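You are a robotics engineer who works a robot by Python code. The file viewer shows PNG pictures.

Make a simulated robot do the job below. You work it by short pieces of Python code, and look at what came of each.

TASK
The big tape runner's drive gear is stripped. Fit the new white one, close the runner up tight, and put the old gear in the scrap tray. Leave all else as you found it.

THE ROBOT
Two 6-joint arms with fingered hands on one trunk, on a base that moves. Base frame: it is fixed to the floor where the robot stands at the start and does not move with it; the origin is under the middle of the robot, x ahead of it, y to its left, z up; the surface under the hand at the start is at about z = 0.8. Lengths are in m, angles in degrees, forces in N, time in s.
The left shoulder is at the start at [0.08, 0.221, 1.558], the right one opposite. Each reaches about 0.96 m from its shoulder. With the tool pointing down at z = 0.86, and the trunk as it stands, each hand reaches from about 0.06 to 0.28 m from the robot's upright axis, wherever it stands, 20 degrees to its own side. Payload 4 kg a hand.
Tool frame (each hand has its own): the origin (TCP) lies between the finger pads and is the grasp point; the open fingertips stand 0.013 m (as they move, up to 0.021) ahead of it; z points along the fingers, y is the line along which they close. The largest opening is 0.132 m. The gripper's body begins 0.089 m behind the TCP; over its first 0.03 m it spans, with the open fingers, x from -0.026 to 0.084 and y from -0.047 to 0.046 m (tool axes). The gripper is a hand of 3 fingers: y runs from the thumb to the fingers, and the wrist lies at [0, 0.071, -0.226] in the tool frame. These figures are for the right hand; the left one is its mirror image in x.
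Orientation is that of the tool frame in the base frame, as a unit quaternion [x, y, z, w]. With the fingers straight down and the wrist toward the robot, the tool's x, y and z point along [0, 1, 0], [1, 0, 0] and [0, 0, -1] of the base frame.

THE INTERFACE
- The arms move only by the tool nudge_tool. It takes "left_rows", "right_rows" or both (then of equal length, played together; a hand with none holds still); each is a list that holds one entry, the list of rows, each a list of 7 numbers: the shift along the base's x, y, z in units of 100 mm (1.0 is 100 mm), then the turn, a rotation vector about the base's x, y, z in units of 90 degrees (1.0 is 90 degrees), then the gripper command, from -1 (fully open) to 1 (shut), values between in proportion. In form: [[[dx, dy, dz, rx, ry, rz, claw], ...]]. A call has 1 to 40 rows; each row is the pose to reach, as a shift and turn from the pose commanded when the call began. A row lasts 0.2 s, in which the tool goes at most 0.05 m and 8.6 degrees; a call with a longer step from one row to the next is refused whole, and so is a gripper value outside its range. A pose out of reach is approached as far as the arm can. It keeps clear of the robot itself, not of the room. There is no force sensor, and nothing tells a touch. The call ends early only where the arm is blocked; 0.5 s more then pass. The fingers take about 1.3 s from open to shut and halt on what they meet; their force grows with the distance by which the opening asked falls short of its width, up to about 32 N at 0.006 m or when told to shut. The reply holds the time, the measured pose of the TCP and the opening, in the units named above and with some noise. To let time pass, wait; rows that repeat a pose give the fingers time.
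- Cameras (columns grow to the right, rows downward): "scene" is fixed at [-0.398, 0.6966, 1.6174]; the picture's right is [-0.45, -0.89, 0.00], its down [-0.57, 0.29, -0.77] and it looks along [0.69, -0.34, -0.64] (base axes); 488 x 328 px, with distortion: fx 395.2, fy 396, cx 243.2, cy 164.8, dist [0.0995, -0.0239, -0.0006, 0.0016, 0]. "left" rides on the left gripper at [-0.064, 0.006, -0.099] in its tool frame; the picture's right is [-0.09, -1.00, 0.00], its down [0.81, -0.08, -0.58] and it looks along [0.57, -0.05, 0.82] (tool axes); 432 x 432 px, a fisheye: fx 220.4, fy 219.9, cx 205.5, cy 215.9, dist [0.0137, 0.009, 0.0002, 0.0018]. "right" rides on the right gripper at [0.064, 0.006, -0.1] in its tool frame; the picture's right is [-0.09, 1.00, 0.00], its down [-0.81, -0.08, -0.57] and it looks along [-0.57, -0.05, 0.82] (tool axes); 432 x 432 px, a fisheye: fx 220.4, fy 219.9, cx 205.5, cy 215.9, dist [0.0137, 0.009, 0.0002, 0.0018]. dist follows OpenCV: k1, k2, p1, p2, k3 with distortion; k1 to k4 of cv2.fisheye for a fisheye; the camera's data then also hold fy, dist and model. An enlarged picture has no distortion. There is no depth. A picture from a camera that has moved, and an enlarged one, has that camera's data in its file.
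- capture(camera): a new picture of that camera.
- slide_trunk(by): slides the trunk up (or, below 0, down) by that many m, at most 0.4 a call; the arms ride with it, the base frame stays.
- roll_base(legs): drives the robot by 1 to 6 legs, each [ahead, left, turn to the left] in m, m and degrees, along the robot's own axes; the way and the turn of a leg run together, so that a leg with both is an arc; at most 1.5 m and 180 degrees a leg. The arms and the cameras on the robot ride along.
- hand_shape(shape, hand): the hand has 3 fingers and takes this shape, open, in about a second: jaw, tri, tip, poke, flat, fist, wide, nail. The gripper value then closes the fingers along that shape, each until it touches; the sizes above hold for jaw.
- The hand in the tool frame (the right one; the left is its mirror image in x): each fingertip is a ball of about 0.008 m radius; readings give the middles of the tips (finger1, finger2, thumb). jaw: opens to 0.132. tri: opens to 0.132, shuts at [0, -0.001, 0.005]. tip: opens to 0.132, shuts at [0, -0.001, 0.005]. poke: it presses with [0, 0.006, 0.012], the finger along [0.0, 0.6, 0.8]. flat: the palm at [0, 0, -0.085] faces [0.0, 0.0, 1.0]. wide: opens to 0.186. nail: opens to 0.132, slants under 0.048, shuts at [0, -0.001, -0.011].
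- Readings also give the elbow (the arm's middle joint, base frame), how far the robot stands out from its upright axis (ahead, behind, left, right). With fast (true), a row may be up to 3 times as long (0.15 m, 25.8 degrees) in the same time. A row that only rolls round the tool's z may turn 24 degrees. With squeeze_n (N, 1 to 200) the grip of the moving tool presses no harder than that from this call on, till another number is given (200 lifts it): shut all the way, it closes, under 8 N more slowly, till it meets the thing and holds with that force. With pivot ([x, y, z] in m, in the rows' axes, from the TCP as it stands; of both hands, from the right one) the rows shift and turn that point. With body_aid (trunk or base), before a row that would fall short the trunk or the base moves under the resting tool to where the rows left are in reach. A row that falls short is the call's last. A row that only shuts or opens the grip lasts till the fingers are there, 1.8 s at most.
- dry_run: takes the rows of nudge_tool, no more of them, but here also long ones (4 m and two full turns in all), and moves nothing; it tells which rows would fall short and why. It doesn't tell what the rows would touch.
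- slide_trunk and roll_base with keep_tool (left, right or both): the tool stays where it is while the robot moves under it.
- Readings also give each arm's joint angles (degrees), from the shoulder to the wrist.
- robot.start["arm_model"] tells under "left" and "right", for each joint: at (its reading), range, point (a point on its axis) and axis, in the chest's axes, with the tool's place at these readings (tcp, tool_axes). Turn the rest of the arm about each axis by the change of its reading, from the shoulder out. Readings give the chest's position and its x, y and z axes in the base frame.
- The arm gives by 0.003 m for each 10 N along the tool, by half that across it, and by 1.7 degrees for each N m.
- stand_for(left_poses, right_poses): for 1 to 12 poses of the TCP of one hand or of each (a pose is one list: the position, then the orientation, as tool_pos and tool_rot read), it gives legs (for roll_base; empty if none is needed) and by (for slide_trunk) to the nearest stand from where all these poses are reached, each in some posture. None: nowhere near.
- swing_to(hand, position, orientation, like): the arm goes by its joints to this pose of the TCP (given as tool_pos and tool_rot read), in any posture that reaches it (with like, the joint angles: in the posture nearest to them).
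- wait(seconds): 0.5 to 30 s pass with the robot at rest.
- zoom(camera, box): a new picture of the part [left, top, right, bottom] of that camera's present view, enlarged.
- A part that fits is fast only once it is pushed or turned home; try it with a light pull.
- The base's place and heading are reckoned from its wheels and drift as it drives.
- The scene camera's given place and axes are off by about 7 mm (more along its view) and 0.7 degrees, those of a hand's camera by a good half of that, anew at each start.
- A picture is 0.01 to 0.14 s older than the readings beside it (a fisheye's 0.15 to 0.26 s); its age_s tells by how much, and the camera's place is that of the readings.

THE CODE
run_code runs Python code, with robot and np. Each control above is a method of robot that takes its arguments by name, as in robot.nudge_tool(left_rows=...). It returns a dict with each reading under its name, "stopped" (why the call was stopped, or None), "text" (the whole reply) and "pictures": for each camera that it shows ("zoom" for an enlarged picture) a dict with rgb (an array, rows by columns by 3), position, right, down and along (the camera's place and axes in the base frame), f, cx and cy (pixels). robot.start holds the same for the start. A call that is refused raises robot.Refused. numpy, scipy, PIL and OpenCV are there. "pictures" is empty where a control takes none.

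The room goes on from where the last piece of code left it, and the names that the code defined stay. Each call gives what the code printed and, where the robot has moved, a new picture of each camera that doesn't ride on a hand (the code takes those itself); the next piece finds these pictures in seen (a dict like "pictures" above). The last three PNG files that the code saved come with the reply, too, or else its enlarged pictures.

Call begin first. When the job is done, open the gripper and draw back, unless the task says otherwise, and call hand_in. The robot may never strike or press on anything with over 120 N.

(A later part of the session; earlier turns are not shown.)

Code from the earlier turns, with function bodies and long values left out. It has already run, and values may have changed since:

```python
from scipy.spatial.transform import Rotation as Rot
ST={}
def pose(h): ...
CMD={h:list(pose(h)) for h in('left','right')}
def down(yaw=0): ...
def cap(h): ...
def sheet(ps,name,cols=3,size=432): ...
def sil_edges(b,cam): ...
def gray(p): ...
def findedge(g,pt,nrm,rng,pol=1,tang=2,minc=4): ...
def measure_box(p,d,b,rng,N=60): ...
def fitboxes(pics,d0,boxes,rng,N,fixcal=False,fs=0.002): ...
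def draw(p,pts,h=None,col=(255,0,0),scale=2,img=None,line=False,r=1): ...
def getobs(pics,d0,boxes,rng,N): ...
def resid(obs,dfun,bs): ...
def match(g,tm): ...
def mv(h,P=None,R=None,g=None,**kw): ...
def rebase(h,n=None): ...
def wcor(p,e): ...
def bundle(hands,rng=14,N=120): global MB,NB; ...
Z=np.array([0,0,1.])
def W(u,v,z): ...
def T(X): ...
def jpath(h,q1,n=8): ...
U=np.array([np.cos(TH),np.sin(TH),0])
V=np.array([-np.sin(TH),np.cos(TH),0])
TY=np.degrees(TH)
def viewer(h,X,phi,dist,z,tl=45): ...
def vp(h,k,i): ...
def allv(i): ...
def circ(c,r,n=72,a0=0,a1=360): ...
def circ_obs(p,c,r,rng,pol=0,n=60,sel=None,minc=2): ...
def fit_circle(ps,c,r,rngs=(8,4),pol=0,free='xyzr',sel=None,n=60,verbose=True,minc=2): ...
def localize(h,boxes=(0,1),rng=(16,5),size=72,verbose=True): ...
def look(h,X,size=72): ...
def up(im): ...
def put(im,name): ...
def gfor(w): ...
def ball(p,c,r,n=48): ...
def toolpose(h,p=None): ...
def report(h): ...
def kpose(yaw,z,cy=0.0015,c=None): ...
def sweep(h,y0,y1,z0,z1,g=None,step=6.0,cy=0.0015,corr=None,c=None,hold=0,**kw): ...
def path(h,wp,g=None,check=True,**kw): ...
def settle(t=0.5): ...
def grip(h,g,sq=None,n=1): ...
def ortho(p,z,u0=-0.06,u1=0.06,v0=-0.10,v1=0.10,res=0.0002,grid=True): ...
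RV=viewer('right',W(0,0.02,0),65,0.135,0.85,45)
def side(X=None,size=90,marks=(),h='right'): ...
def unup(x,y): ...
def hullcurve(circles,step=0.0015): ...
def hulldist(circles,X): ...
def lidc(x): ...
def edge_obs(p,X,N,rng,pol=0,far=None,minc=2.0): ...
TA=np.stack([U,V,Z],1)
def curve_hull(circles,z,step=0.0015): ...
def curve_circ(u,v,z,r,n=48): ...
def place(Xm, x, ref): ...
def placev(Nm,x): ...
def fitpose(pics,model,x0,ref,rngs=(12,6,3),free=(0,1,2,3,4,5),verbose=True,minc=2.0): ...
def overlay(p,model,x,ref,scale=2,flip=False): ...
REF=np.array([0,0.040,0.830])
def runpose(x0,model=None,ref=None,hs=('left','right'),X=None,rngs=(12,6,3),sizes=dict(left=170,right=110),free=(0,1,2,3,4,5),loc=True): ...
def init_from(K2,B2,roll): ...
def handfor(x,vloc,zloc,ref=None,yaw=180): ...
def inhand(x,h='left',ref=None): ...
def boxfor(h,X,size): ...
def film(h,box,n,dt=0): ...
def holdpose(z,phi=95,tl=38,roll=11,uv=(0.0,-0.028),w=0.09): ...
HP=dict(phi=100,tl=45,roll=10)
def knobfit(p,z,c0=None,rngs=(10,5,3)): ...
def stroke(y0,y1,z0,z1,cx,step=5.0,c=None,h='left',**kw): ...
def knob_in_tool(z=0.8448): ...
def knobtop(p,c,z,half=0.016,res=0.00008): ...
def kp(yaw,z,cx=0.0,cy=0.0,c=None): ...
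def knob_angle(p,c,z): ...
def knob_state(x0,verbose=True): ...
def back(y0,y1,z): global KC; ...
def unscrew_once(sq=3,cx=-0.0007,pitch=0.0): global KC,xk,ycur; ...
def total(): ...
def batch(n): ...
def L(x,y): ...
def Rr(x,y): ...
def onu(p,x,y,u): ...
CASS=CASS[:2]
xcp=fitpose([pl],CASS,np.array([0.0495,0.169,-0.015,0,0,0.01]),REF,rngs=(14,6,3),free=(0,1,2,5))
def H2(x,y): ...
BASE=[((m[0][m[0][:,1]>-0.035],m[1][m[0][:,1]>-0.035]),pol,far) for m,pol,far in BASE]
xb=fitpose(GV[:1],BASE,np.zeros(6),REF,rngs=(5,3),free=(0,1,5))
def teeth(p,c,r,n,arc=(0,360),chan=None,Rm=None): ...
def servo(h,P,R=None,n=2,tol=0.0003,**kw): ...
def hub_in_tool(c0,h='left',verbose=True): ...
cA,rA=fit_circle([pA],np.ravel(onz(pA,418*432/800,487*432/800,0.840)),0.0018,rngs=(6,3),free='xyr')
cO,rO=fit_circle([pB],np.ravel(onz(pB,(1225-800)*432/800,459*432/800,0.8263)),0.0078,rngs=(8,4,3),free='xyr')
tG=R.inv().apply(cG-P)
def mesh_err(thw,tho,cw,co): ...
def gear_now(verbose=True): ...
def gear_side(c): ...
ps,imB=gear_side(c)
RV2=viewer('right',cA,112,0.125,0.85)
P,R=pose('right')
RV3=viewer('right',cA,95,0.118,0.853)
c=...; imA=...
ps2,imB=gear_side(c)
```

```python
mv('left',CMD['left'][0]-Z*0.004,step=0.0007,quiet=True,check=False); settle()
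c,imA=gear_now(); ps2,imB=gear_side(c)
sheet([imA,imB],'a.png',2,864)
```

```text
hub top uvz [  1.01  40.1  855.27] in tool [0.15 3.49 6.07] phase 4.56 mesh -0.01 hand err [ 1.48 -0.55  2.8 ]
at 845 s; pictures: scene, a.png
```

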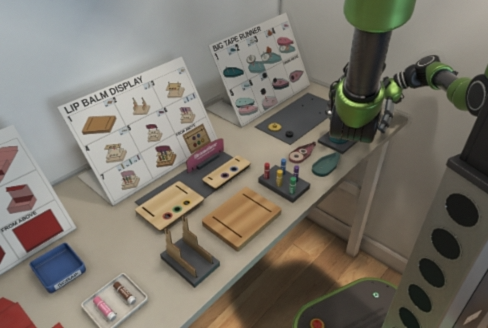

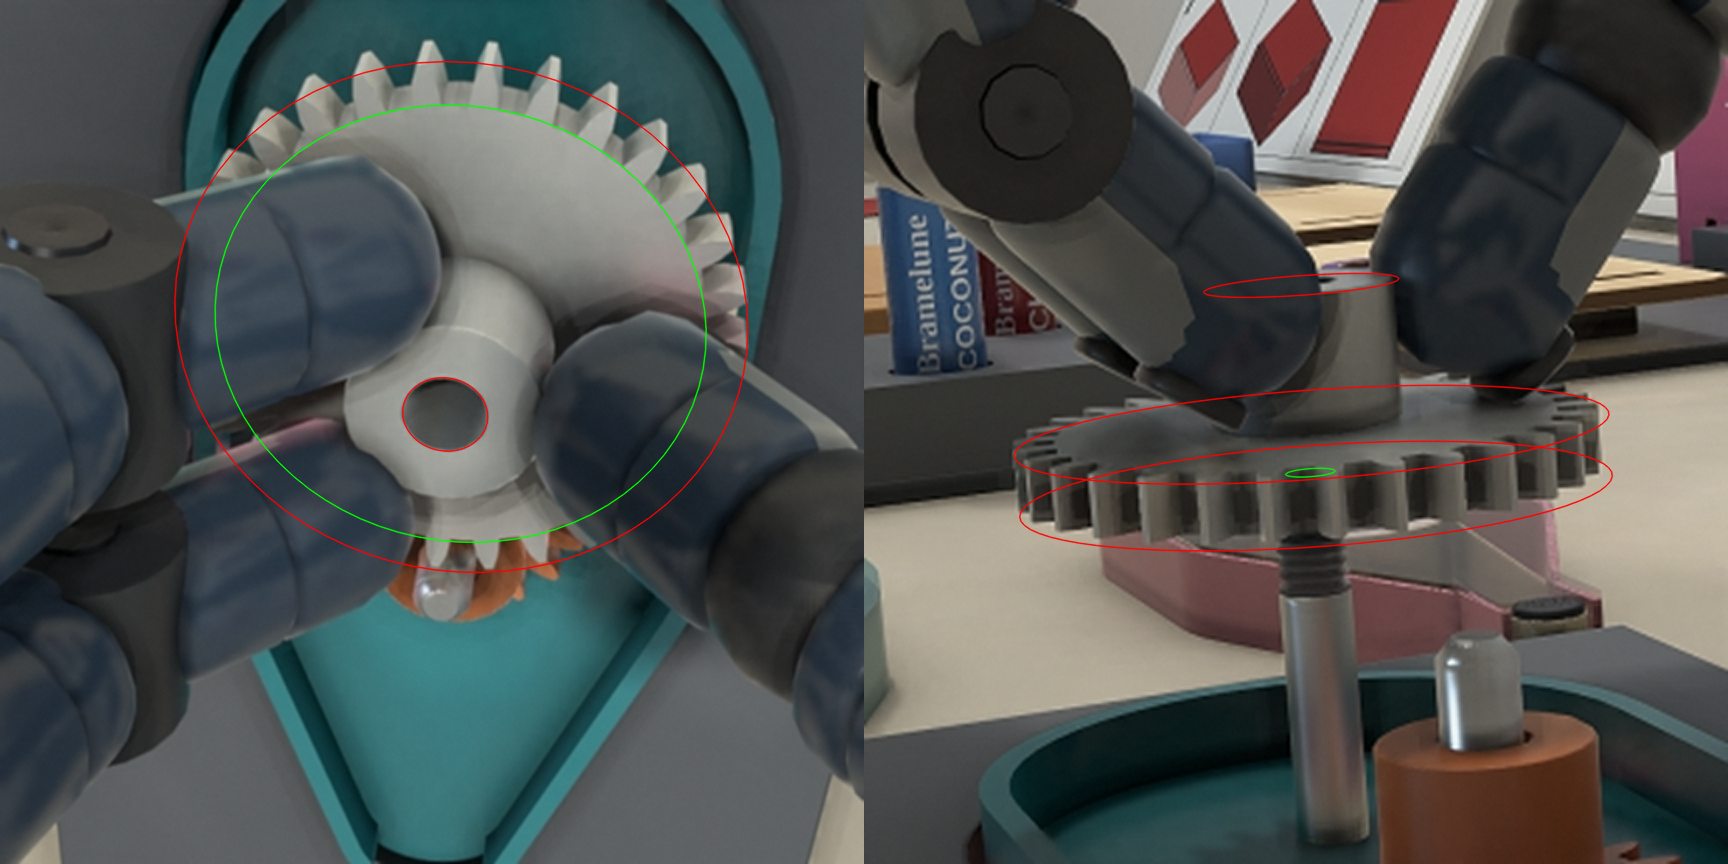

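```python
def lower_gear(dz,dxy=(0,0)):
    global c,imA
    mv('left',CMD['left'][0]-Z*dz+U*dxy[0]+V*dxy[1],step=0.001,quiet=True,check=False); settle()
    c,imA=gear_now(); return c
lower_gear(0.003,(-0.0002,0))
ps2,imB=gear_side(c)
sheet([imA,imB],'a.png',2,864)
```

```text
hub top uvz [  0.84  40.36 851.84] in tool [0.13 3.53 6.07] phase 4.5 mesh 0.06 hand err [ 1.54 -0.32  2.36]
at 847 s; pictures: scene, a.png
```

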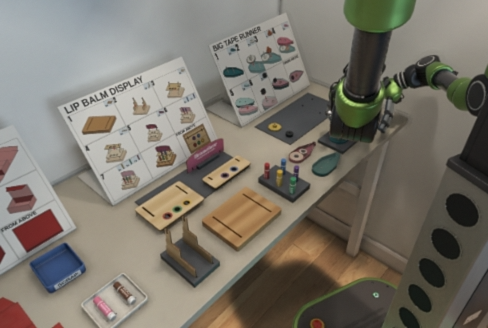

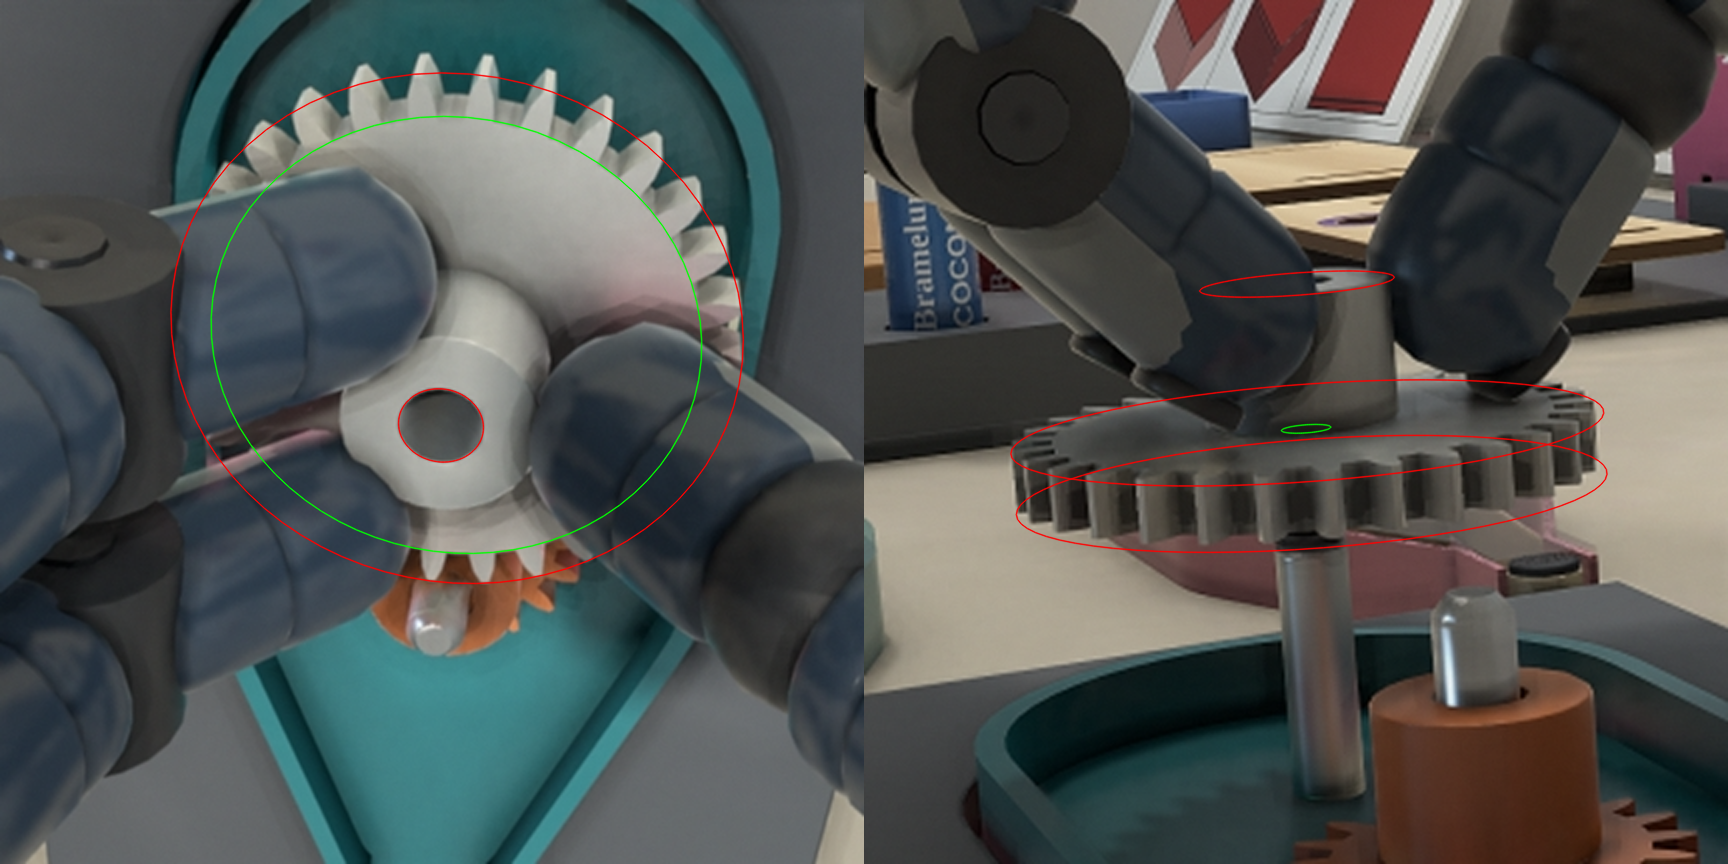

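```python
for i in range(6):
    dz=min(0.004,c[2]-0.8328)
    if dz<0.0005: break
    z0=c[2]; e=T(cA)-T(c)
    lower_gear(dz,(0.5*np.clip(e[0],-.0006,.0006),0.5*np.clip(e[1],-.0006,.0006)))
    P,R=toolpose('left'); t=R.inv().apply(c-P)
    if (z0-c[2])<dz-0.0013 or np.abs(t-tG)[:2].max()>0.0004: print('check'); break
ps2,imB=gear_side(c)
sheet([imA,imB],'a.png',2,864)
```

```text
hub top uvz [  0.78  40.66 847.36] in tool [-0.01  3.6   6.08] phase 4.18 mesh 0.38 hand err [ 1.62 -0.13  1.89]
hub top uvz [  0.44  42.48 843.88] in tool [-0.01  3.61  6.08] phase 4.27 mesh 0.29 hand err [1.34 1.9  2.39]
hub top uvz [  0.23  40.26 839.7 ] in tool [-0.05  3.6   6.08] phase 4.19 mesh 0.36 hand err [ 0.98 -0.08  2.23]
hub top uvz [  1.04  40.48 835.83] in tool [-0.1   3.7   6.08] phase 5.01 mesh -0.46 hand err [1.65 0.08 2.36]
hub top uvz [  0.71  40.03 832.38] in tool [-0.15  3.57  6.08] phase 4.59 mesh -0.03 hand err [ 1.37 -0.33  1.94]
at 856 s; pictures: scene, a.png
```

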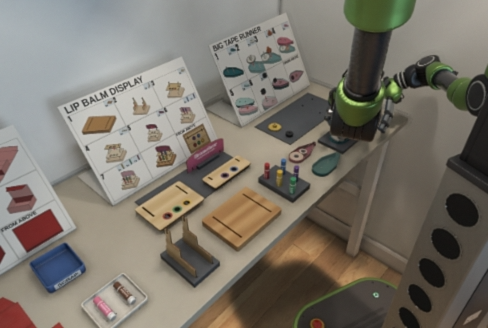

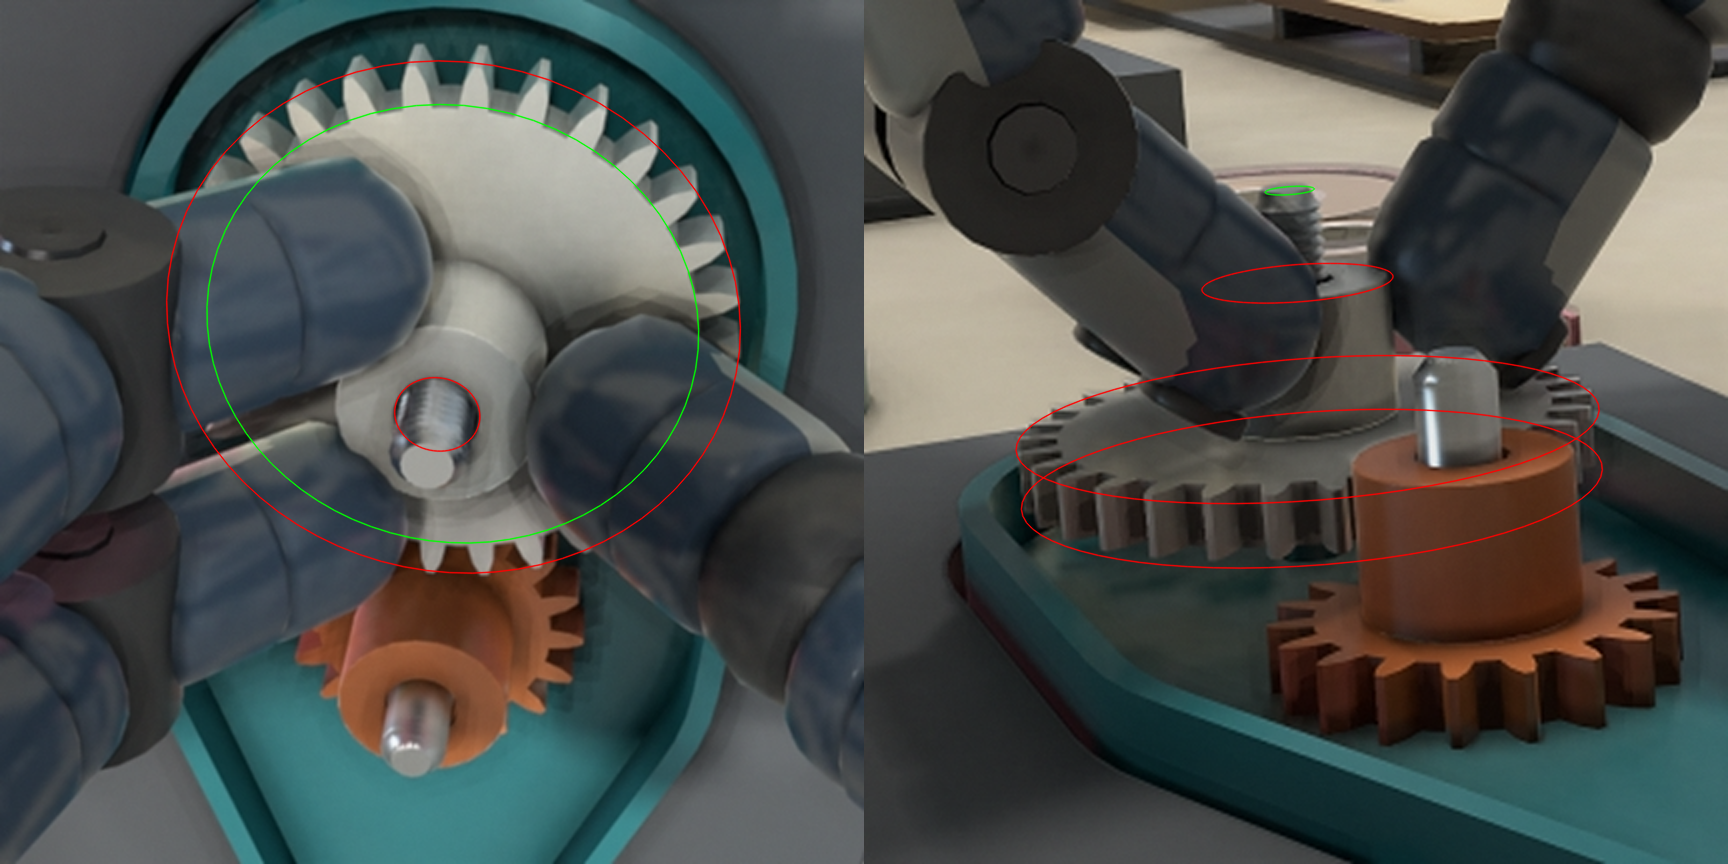

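```python
z0=c[2]
lower_gear(0.003)
ps2,imB=gear_side(c); ims=[imA,imB]
if z0-c[2]>0.002:
    lower_gear(c[2]-0.8266); ps2,imB=gear_side(c); ims+=[imA,imB]
sheet(ims,'a.png',2,800)
```

```text
hub top uvz [  0.57  39.06 829.76] in tool [0.23 3.45 6.07] phase 4.93 mesh -0.38 hand err [ 1.11 -0.92  2.31]
hub top uvz [  0.24  40.07 826.36] in tool [-0.14  3.59  6.08] phase 4.43 mesh 0.13 hand err [ 0.91 -0.28  2.08]
at 859 s; pictures: scene, a.png
```

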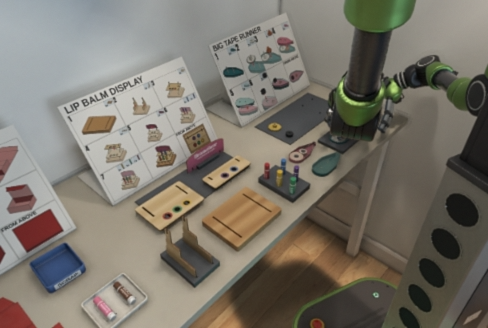

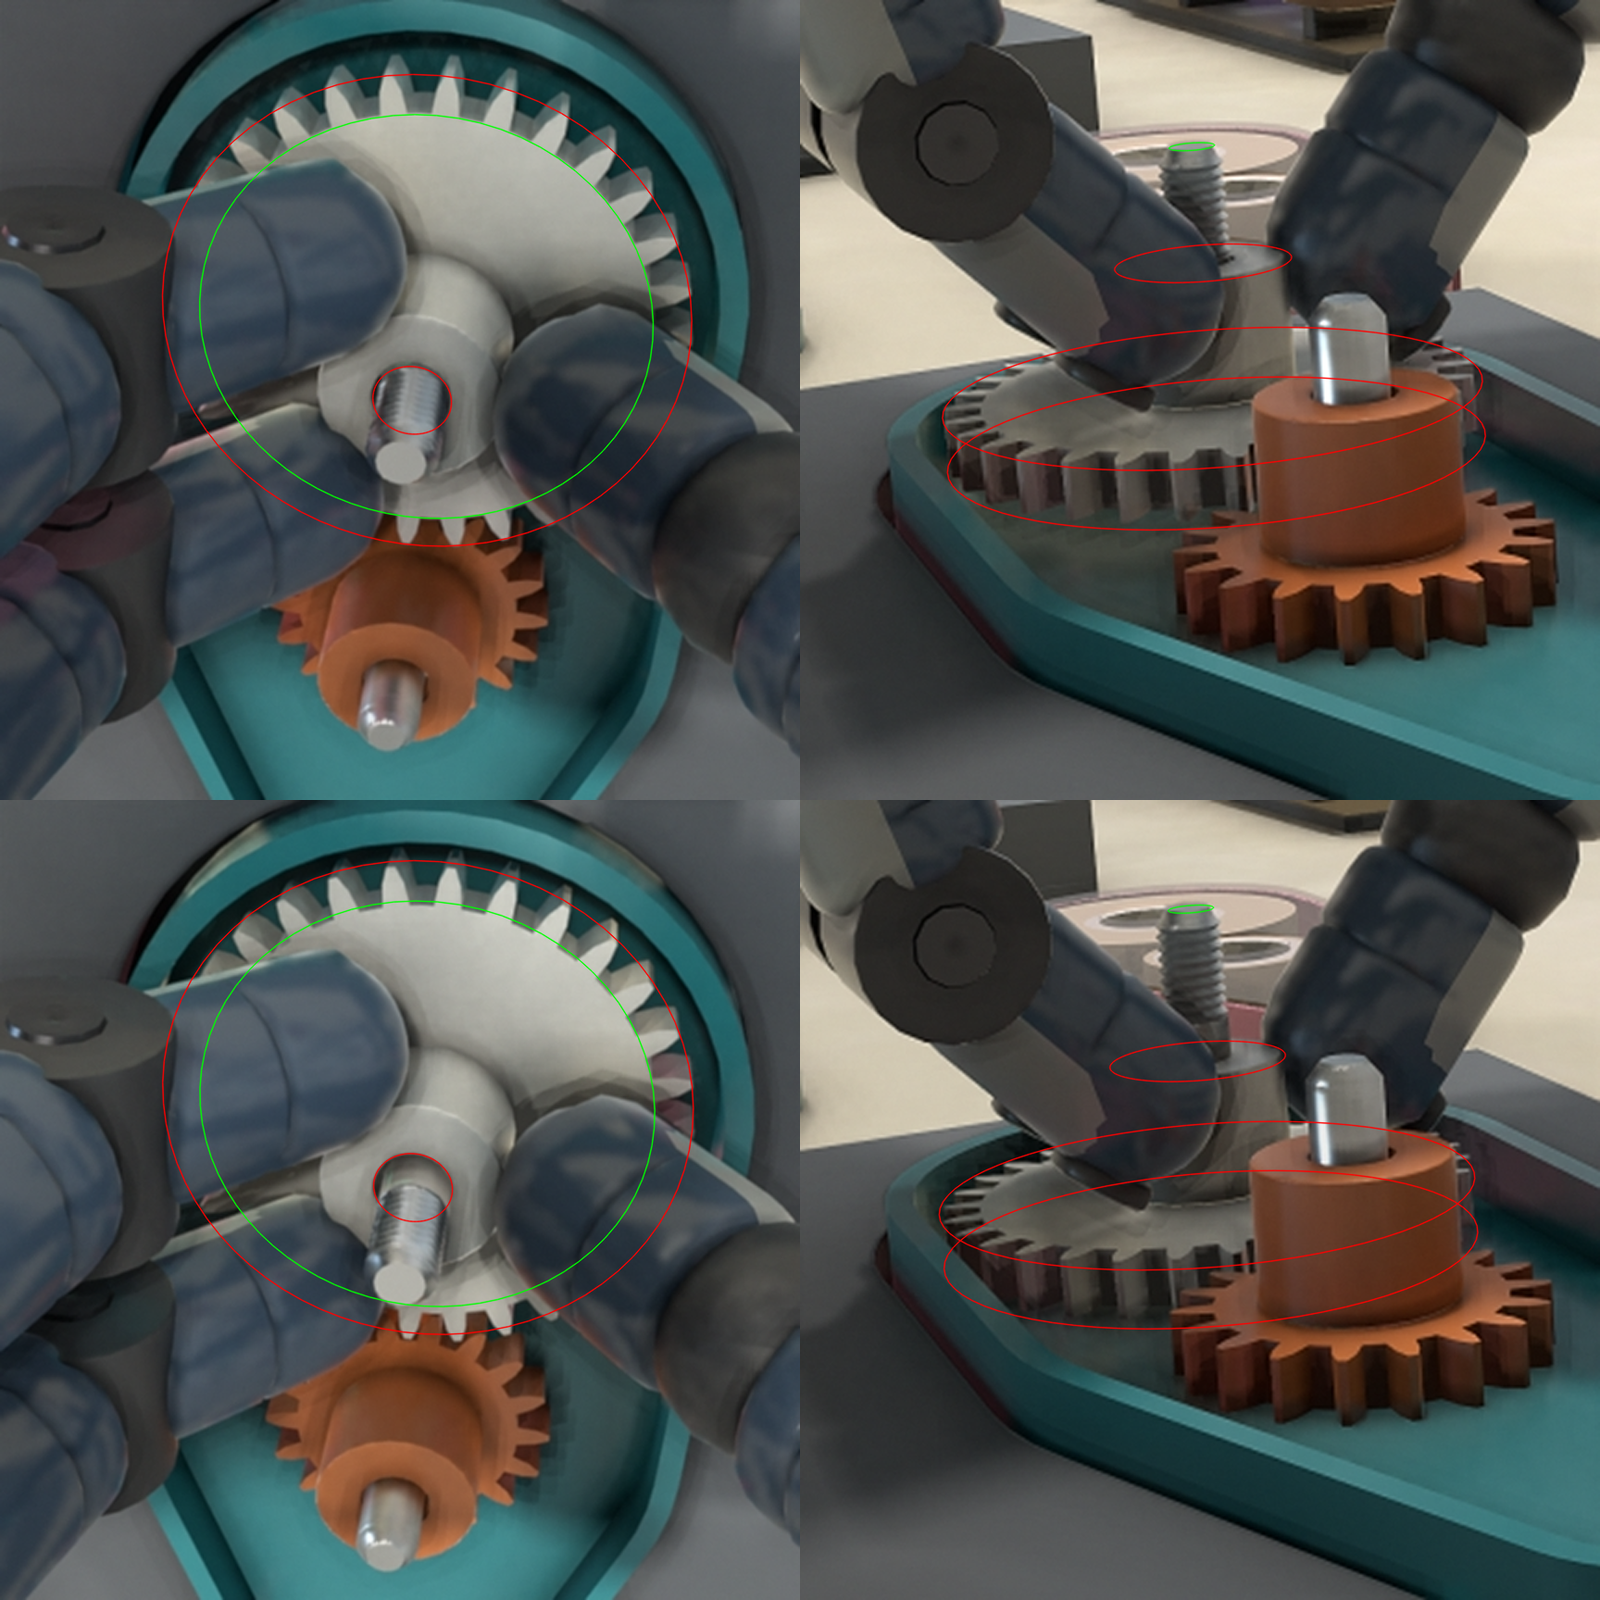

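```python
grip('left',gfor(0.020),1)
mv('left',CMD['left'][0]+Z*0.035,step=0.006,quiet=True)
mv('left',W(0.005,-0.025,0.875),down(TY+180),g=gfor(0.07)); settle()
localize('left'); localize('right')
pW=look('left',W(0,0.028,0.82),100)
ps,ims=side(W(0,0.025,0.824),75)
cWt,r_=fit_circle([pW,ps],np.r_[cA[:2],0.8263],0.00783,rngs=(6,3),free='xyz')
cOt,r_=fit_circle([pW,ps],cO,0.00783,rngs=(6,3),free='xyz')
sheet([pW,ims],'a.png',2,864)
```

```text
left grip 0.0192 [[-0.012, 0.0181, 0.0047], [0.0124, 0.0182, 0.0047], [0.0001, -0.0192, 0.0044]] None
left at [ 0.4731 -0.1484  0.8782] err mm [ 0.6 -0.6  3.2] rot err [-0.16 -0.03 -0.02] w 0.0701 t 863.1
loc left edges 11 e [ 0.75 -0.01 -0.09  0.57 -0.48  2.03] med mrad 0.11
loc right edges 15 e [ 0.63  0.91  1.75 -2.57 -3.3  -4.24] med mrad 0.14
circle [ 0.4452 -0.0885  0.8258] uv [  0.35  40.12 825.76] r 7.83 n 116 med 0.116
circle [ 0.4585 -0.1227  0.8258] uv [  0.71   3.49 825.81] r 7.83 n 98 med 0.092
at 864 s; pictures: scene, a.png
```

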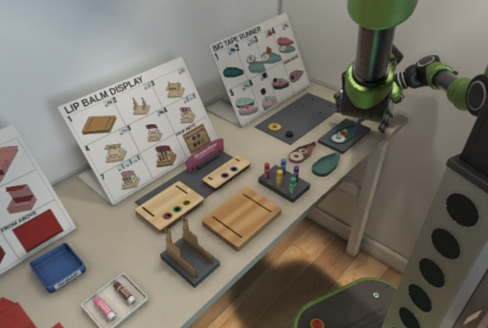

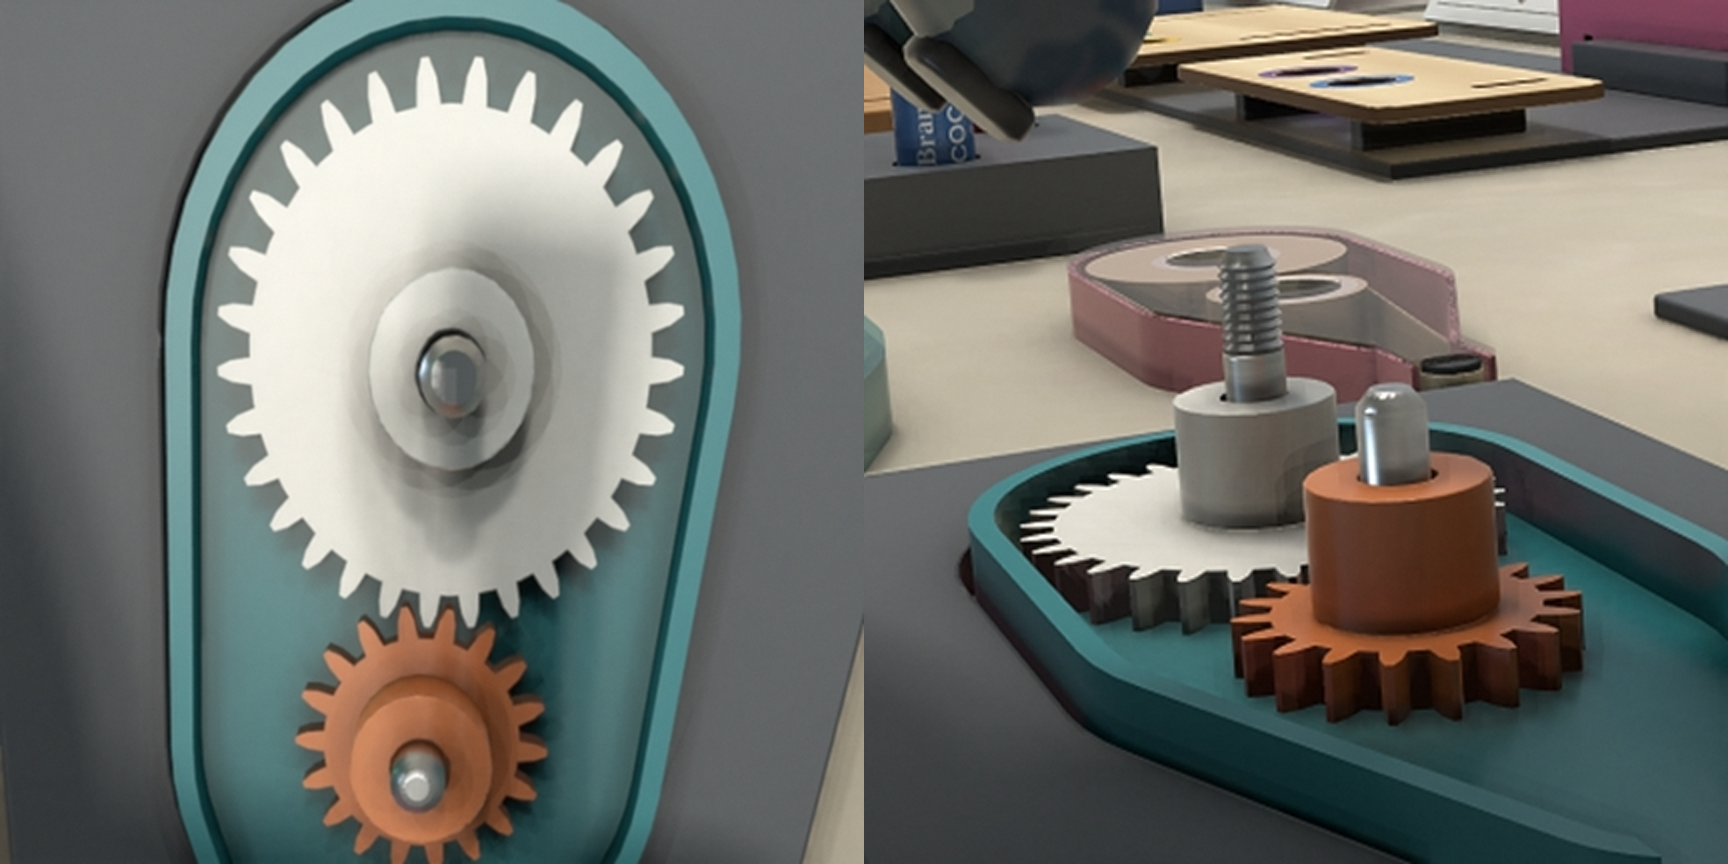

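```python
HA=cWt.copy(); HB=cOt.copy()
pF=look('left',W(0,0.01,0.82),170)
xb2=fitpose([pF],BASE,xb,REF,rngs=(8,4,3),free=(0,1,5))
for (Xm,Nm),pol,far in CASS: print(len(Xm),Xm.min(0),Xm.max(0),pol,far)
mv('left',W(0.05,0.125,0.875),down(TY+180),g=gfor(0.066)); settle()
localize('left'); report('left')
cc=place(np.array([[0,0.015,0.8267]]),xcp,REF)[0]
pC=look('left',cc,190)
xc=fitpose([pC],CASS,xcp,REF,rngs=(8,4,3),free=(0,1,5))
sheet([overlay(pF,BASE,xb2,REF),overlay(pC,CASS,xc,REF)],'a.png',2,864)
```

```text
pose shift mm [0.52 0.07 0.  ] rot deg [ 0.    0.   -0.04] n 322 med 0.135
60 [-0.0221  0.0179  0.825 ] [0.0221 0.0621 0.825 ] -1 None
40 [-0.0125 -0.009   0.825 ] [0.0125 0.016  0.825 ] -1 None
left at [0.4623 0.0102 0.8763] err mm [0.5 1.8 1.3] rot err [-0.25  0.04  0.14] w 0.0657 t 865.2
loc left edges 16 e [-0.13 -0.84  1.17  1.63 -1.3  -0.67] med mrad 0.21
left seen uvz [ 50.78 124.92 876.82] seen-cmd mm (uvz) [ 0.78 -0.08  1.82] rot [-0.11 -0.03  0.12]
pose shift mm [ 49.41 169.96 -14.55] rot deg [ 0.    0.   -0.21] n 100 med 0.029
at 866 s; pictures: scene, a.png
```

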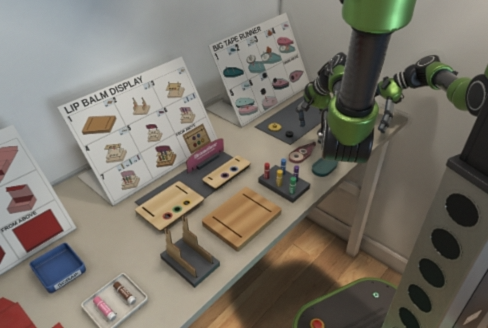

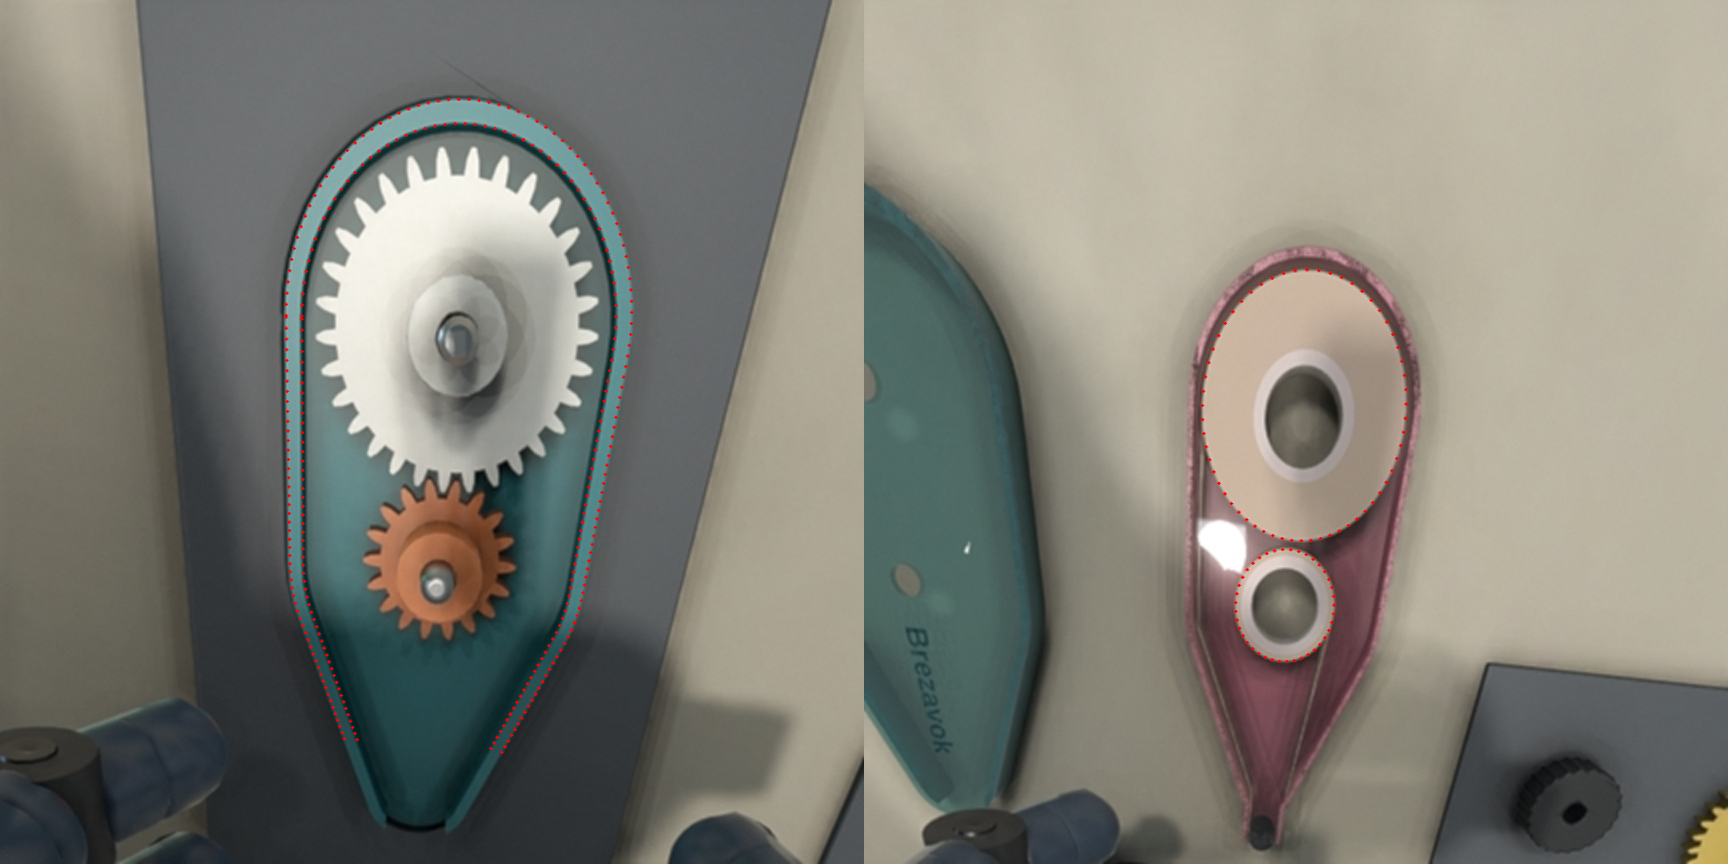

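```python
Pc,Rc=handfor(xc,0.020,0.8301); print(T(Pc))
mv('left',np.r_[Pc[:2],0.845]-U*0.0007,Rc,quiet=True)
mv('left',Pc+Z*0.006-U*0.0007,step=0.008,quiet=True)
servo('left',Pc+Z*0.006,n=1)
mv('left',CMD['left'][0]-Z*0.006,step=0.002); settle()
localize('left'); report('left')
pa=cap('left')
grip('left',1,3); settle()
localize('left'); report('left')
pC=look('left',cc,190); xc1=fitpose([pC],CASS,xc,REF,rngs=(8,4,3),free=(0,1,5)); inhand(xc1)
sheet([pa,overlay(pC,CASS,xc1,REF)],'a.png',2,800)
```

```text
[0.0493 0.19   0.8156]
servo left-over uvz [-0.47  0.    0.09]
left at [0.4381 0.0707 0.8154] err mm [1.8 1.2 1.9] rot err [-0.09  0.07  0.35] w 0.0657 t 870.3
loc left edges 6 e [ 0.24 -1.03  0.05 -0.42  0.44  0.86] med mrad 0.05
left seen uvz [ 48.86 190.05 816.08] seen-cmd mm (uvz) [ 1.19 -1.11  2.57] rot [-0.18 -0.02  0.34]
left grip 0.0465 [[-0.0118, 0.0326, 0.0051], [0.0123, 0.0321, 0.0055], [-0.0004, -0.0319, 0.0041]] None
loc left edges 6 e [ 0.28 -1.11 -0.03 -0.38  0.22  0.91] med mrad 0.05
left seen uvz [ 48.76 190.13 815.7 ] seen-cmd mm (uvz) [ 1.09 -1.03  2.19] rot [-0.17 -0.04  0.34]
pose shift mm [ 49.02 169.92 -14.55] rot deg [ 0.    0.   -0.05] n 99 med 0.099
  in hand: ref [-19.79  -0.3    0.19] rot [ 0.02 -0.18  0.18] hand err [ 1.1 -1.   2.2] w 0.0465 t 872.6
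at 873 s; pictures: scene, a.png
```

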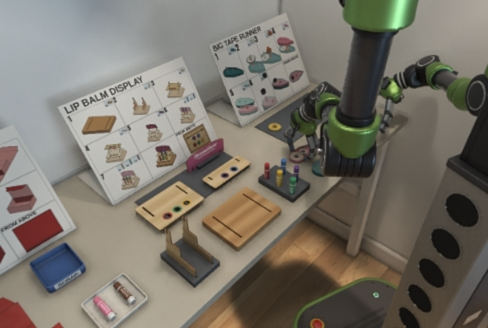

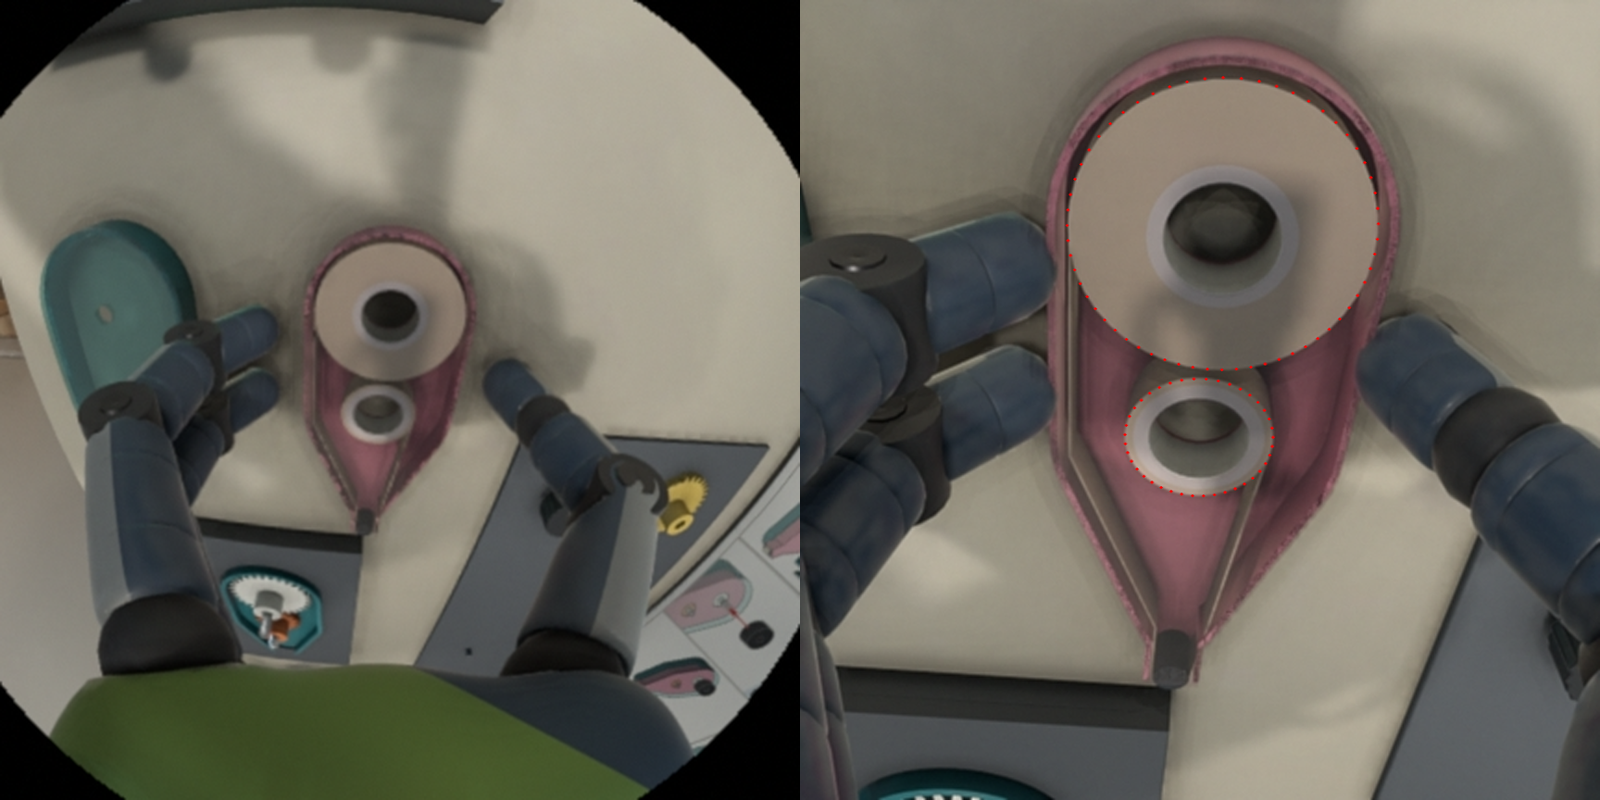

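```python
mv('right',*RV,step=0.015,astep=5)
mv('left',CMD['left'][0]+Z*0.006,step=0.0015,quiet=True); settle()
def cass_now(x0,free=(0,1,2,3,4,5),sidev=True,model=None,sz=190):
    model=CASS if model is None else model
    localize('left',verbose=False)
    cc=place(np.array([[0,0.015,0.8267]]),x0,REF)[0]
    pC=look('left',cc,sz); x=fitpose([pC],model,x0,REF,rngs=(10,5,3),free=free); inhand(x)
    ims=[overlay(pC,model,x,REF)]
    if sidev:
        localize('right',verbose=False); pr=look('right',place(np.array([[0,0.005,0.818]]),x,REF)[0],130 if x[1]<0.05 else 60); ims.append(overlay(pr,model,x,REF,flip=True))
    return x,ims
x0=xc1.copy(); x0[2]+=0.006
xc2,ims=cass_now(x0)
print(ST['left_grip_width'],ST['left_fingertips'])
sheet(ims,'a.png',2,800)
```

```text
right at [ 0.3965 -0.2288  0.851 ] err mm [1.6 1.  1. ] rot err [0.05 0.06 0.28] w 0.132 t 874.4
pose shift mm [ 49.3  170.53  -8.73] rot deg [ 0.46  0.01 -0.15] n 99 med 0.03
  in hand: ref [-19.55  -0.29   0.44] rot [ 0.04 -0.68  0.25] hand err [ 1.4 -0.2  2.3] w 0.0465 t 876.1
0.0465 [[-0.0118, 0.0326, 0.0051], [0.0123, 0.0321, 0.0055], [-0.0004, -0.0319, 0.0041]]
at 876 s; pictures: scene, a.png
```

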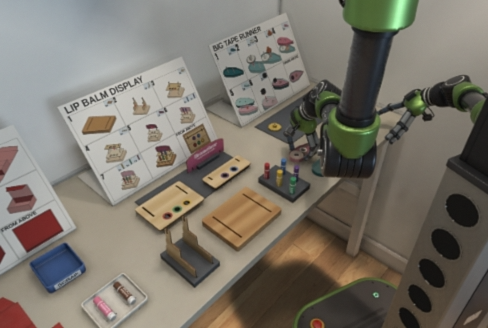

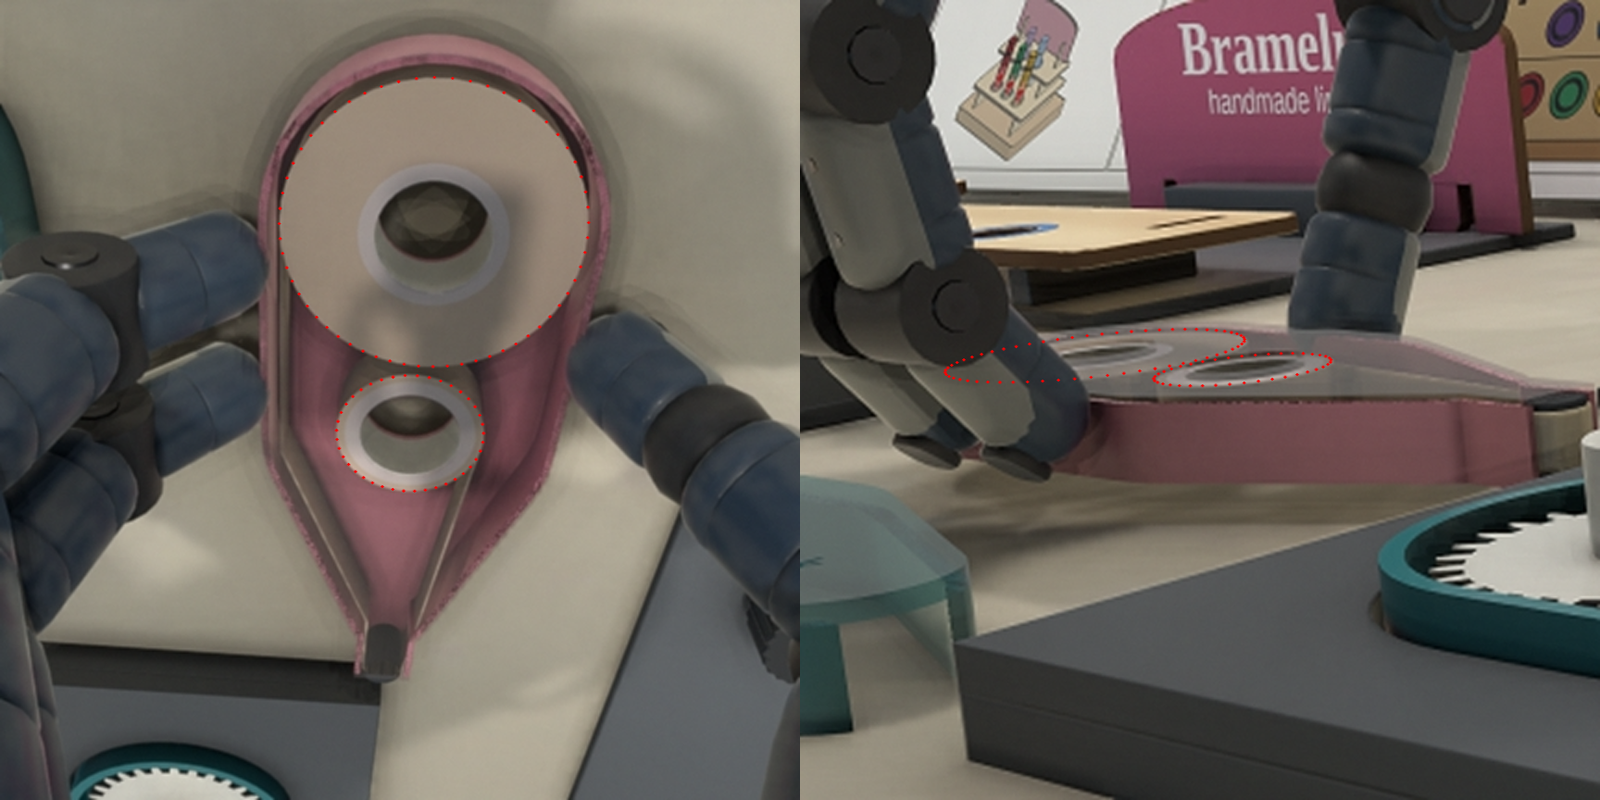

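```python
def goto_obj(x,xt,gain=1.0,step=0.01,rot=True,**kw):
    """move the left hand so that the held object goes from pose x to xt"""
    P,R=CMD['left']; Ps,Rs=toolpose('left')
    Rw=lambda x:Rot.from_matrix(TA)*Rot.from_rotvec(x[3:])*Rot.from_matrix(TA).inv()
    dR=Rw(xt)*Rw(x).inv() if rot else Rot.identity()
    c=place(np.array([REF]),x,REF)[0]; ct=place(np.array([REF]),xt,REF)[0]
    Pn=ct+dR.apply(Ps-c)
    mv('left',P+gain*(Pn-Ps),Rot.from_rotvec(gain*dR.as_rotvec())*R,step=step,quiet=True,**kw); settle()
XT=np.array([0.00045,0.0001,0,0,0,np.radians(0.25)])
def xz(dz): x=XT.copy(); x[2]=dz; return x
x=xc2.copy(); xup=x.copy(); xup[2]=0.036
goto_obj(x,xup,step=0.012)
goto_obj(xup,xz(0.036),step=0.02)
x,ims=cass_now(xz(0.036))
sheet(ims,'a.png',2,800)
```

```text
pose shift mm [-0.32  0.91 34.7 ] rot deg [ 0.17 -0.06  0.36] n 100 med 0.027
  in hand: ref [-19.55  -0.31   0.43] rot [ 0.08 -0.79  0.28] hand err [0.6 0.6 0.9] w 0.0465 t 881.3
at 881 s; pictures: scene, a.png
```

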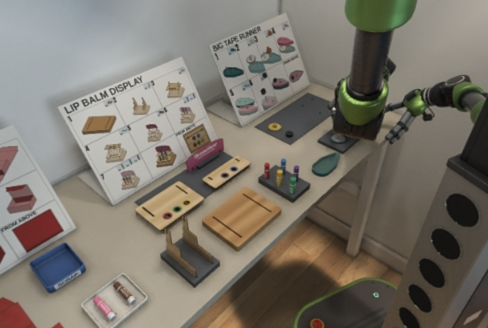

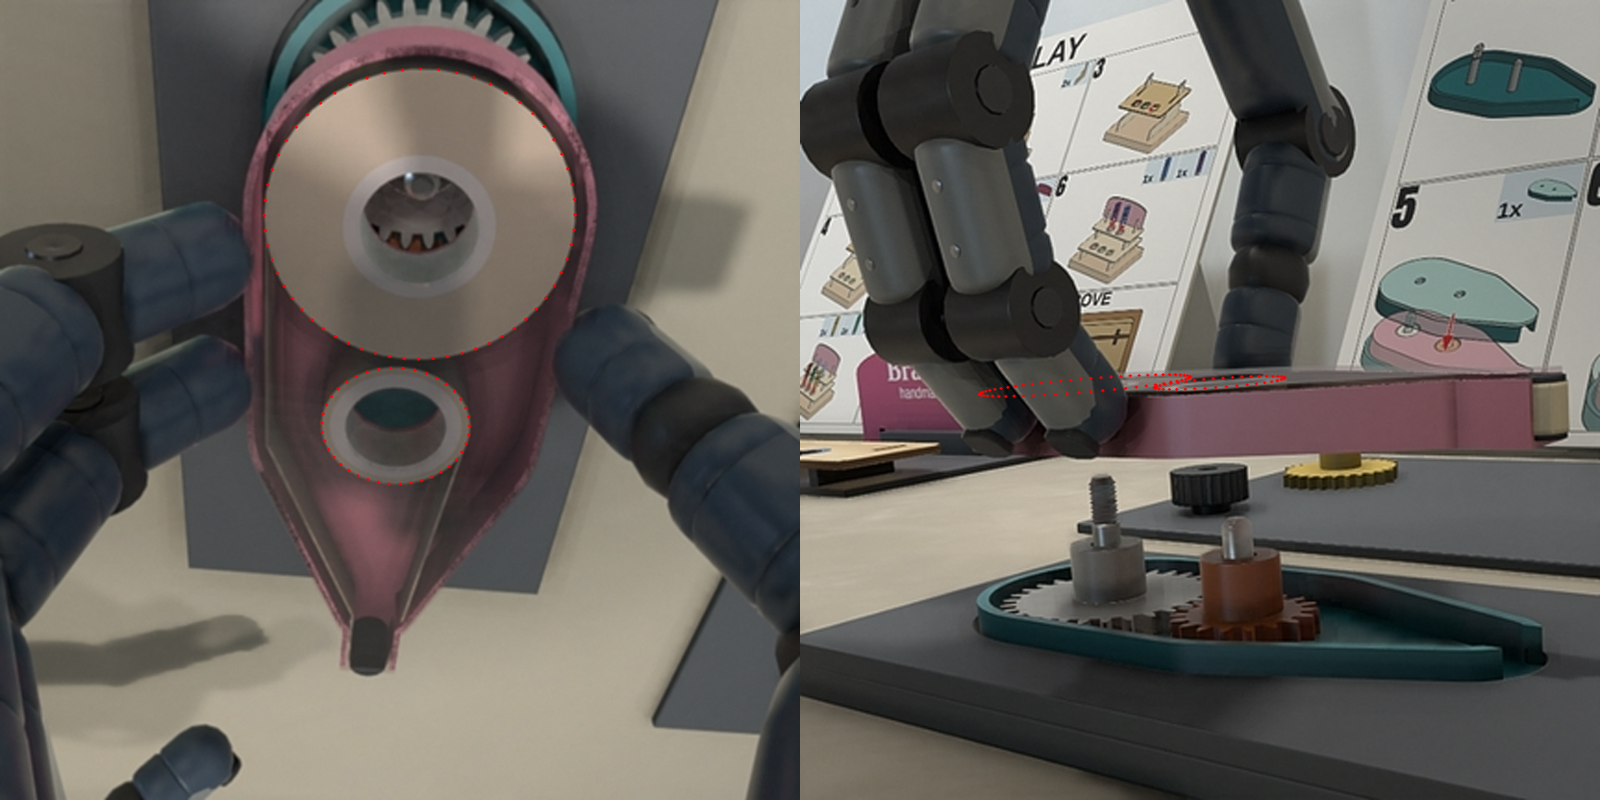

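```python
goto_obj(x,xz(0.0145),step=0.004)
x,ims=cass_now(xz(0.0145),sidev=False)
for i in range(3):
    if np.linalg.norm((x-XT)[:2])<0.00025: break
    goto_obj(x,xz(0.0135),gain=0.7,rot=False,check=False); x,ims=cass_now(x,sidev=False)
x,ims=cass_now(x)
pz=look('left',W(0,0.03,0.83),100); im=draw(pz,circ(HA,0.00783),line=True); im=draw(pz,circ(HB,0.00783),img=im,line=True); im=draw(pz,circ(np.r_[HA[:2],0.84],0.002),img=im,line=True); im=draw(pz,circ(np.r_[HB[:2],0.833],0.002),img=im,line=True)
sheet(ims+[im],'a.png',3,600)
```

```text
pose shift mm [ 0.39  0.15 15.05] rot deg [ 0.16 -0.07  0.4 ] n 100 med 0.028
  in hand: ref [-19.52  -0.31   0.47] rot [ 0.1  -0.77  0.27] hand err [0.6 0.7 1.5] w 0.0465 t 883.3
pose shift mm [ 0.37  0.17 15.02] rot deg [ 0.15 -0.06  0.38] n 100 med 0.029
  in hand: ref [-19.54  -0.29   0.49] rot [ 0.09 -0.77  0.28] hand err [0.6 0.7 1.5] w 0.0465 t 883.3
at 883 s; pictures: scene, a.png
```

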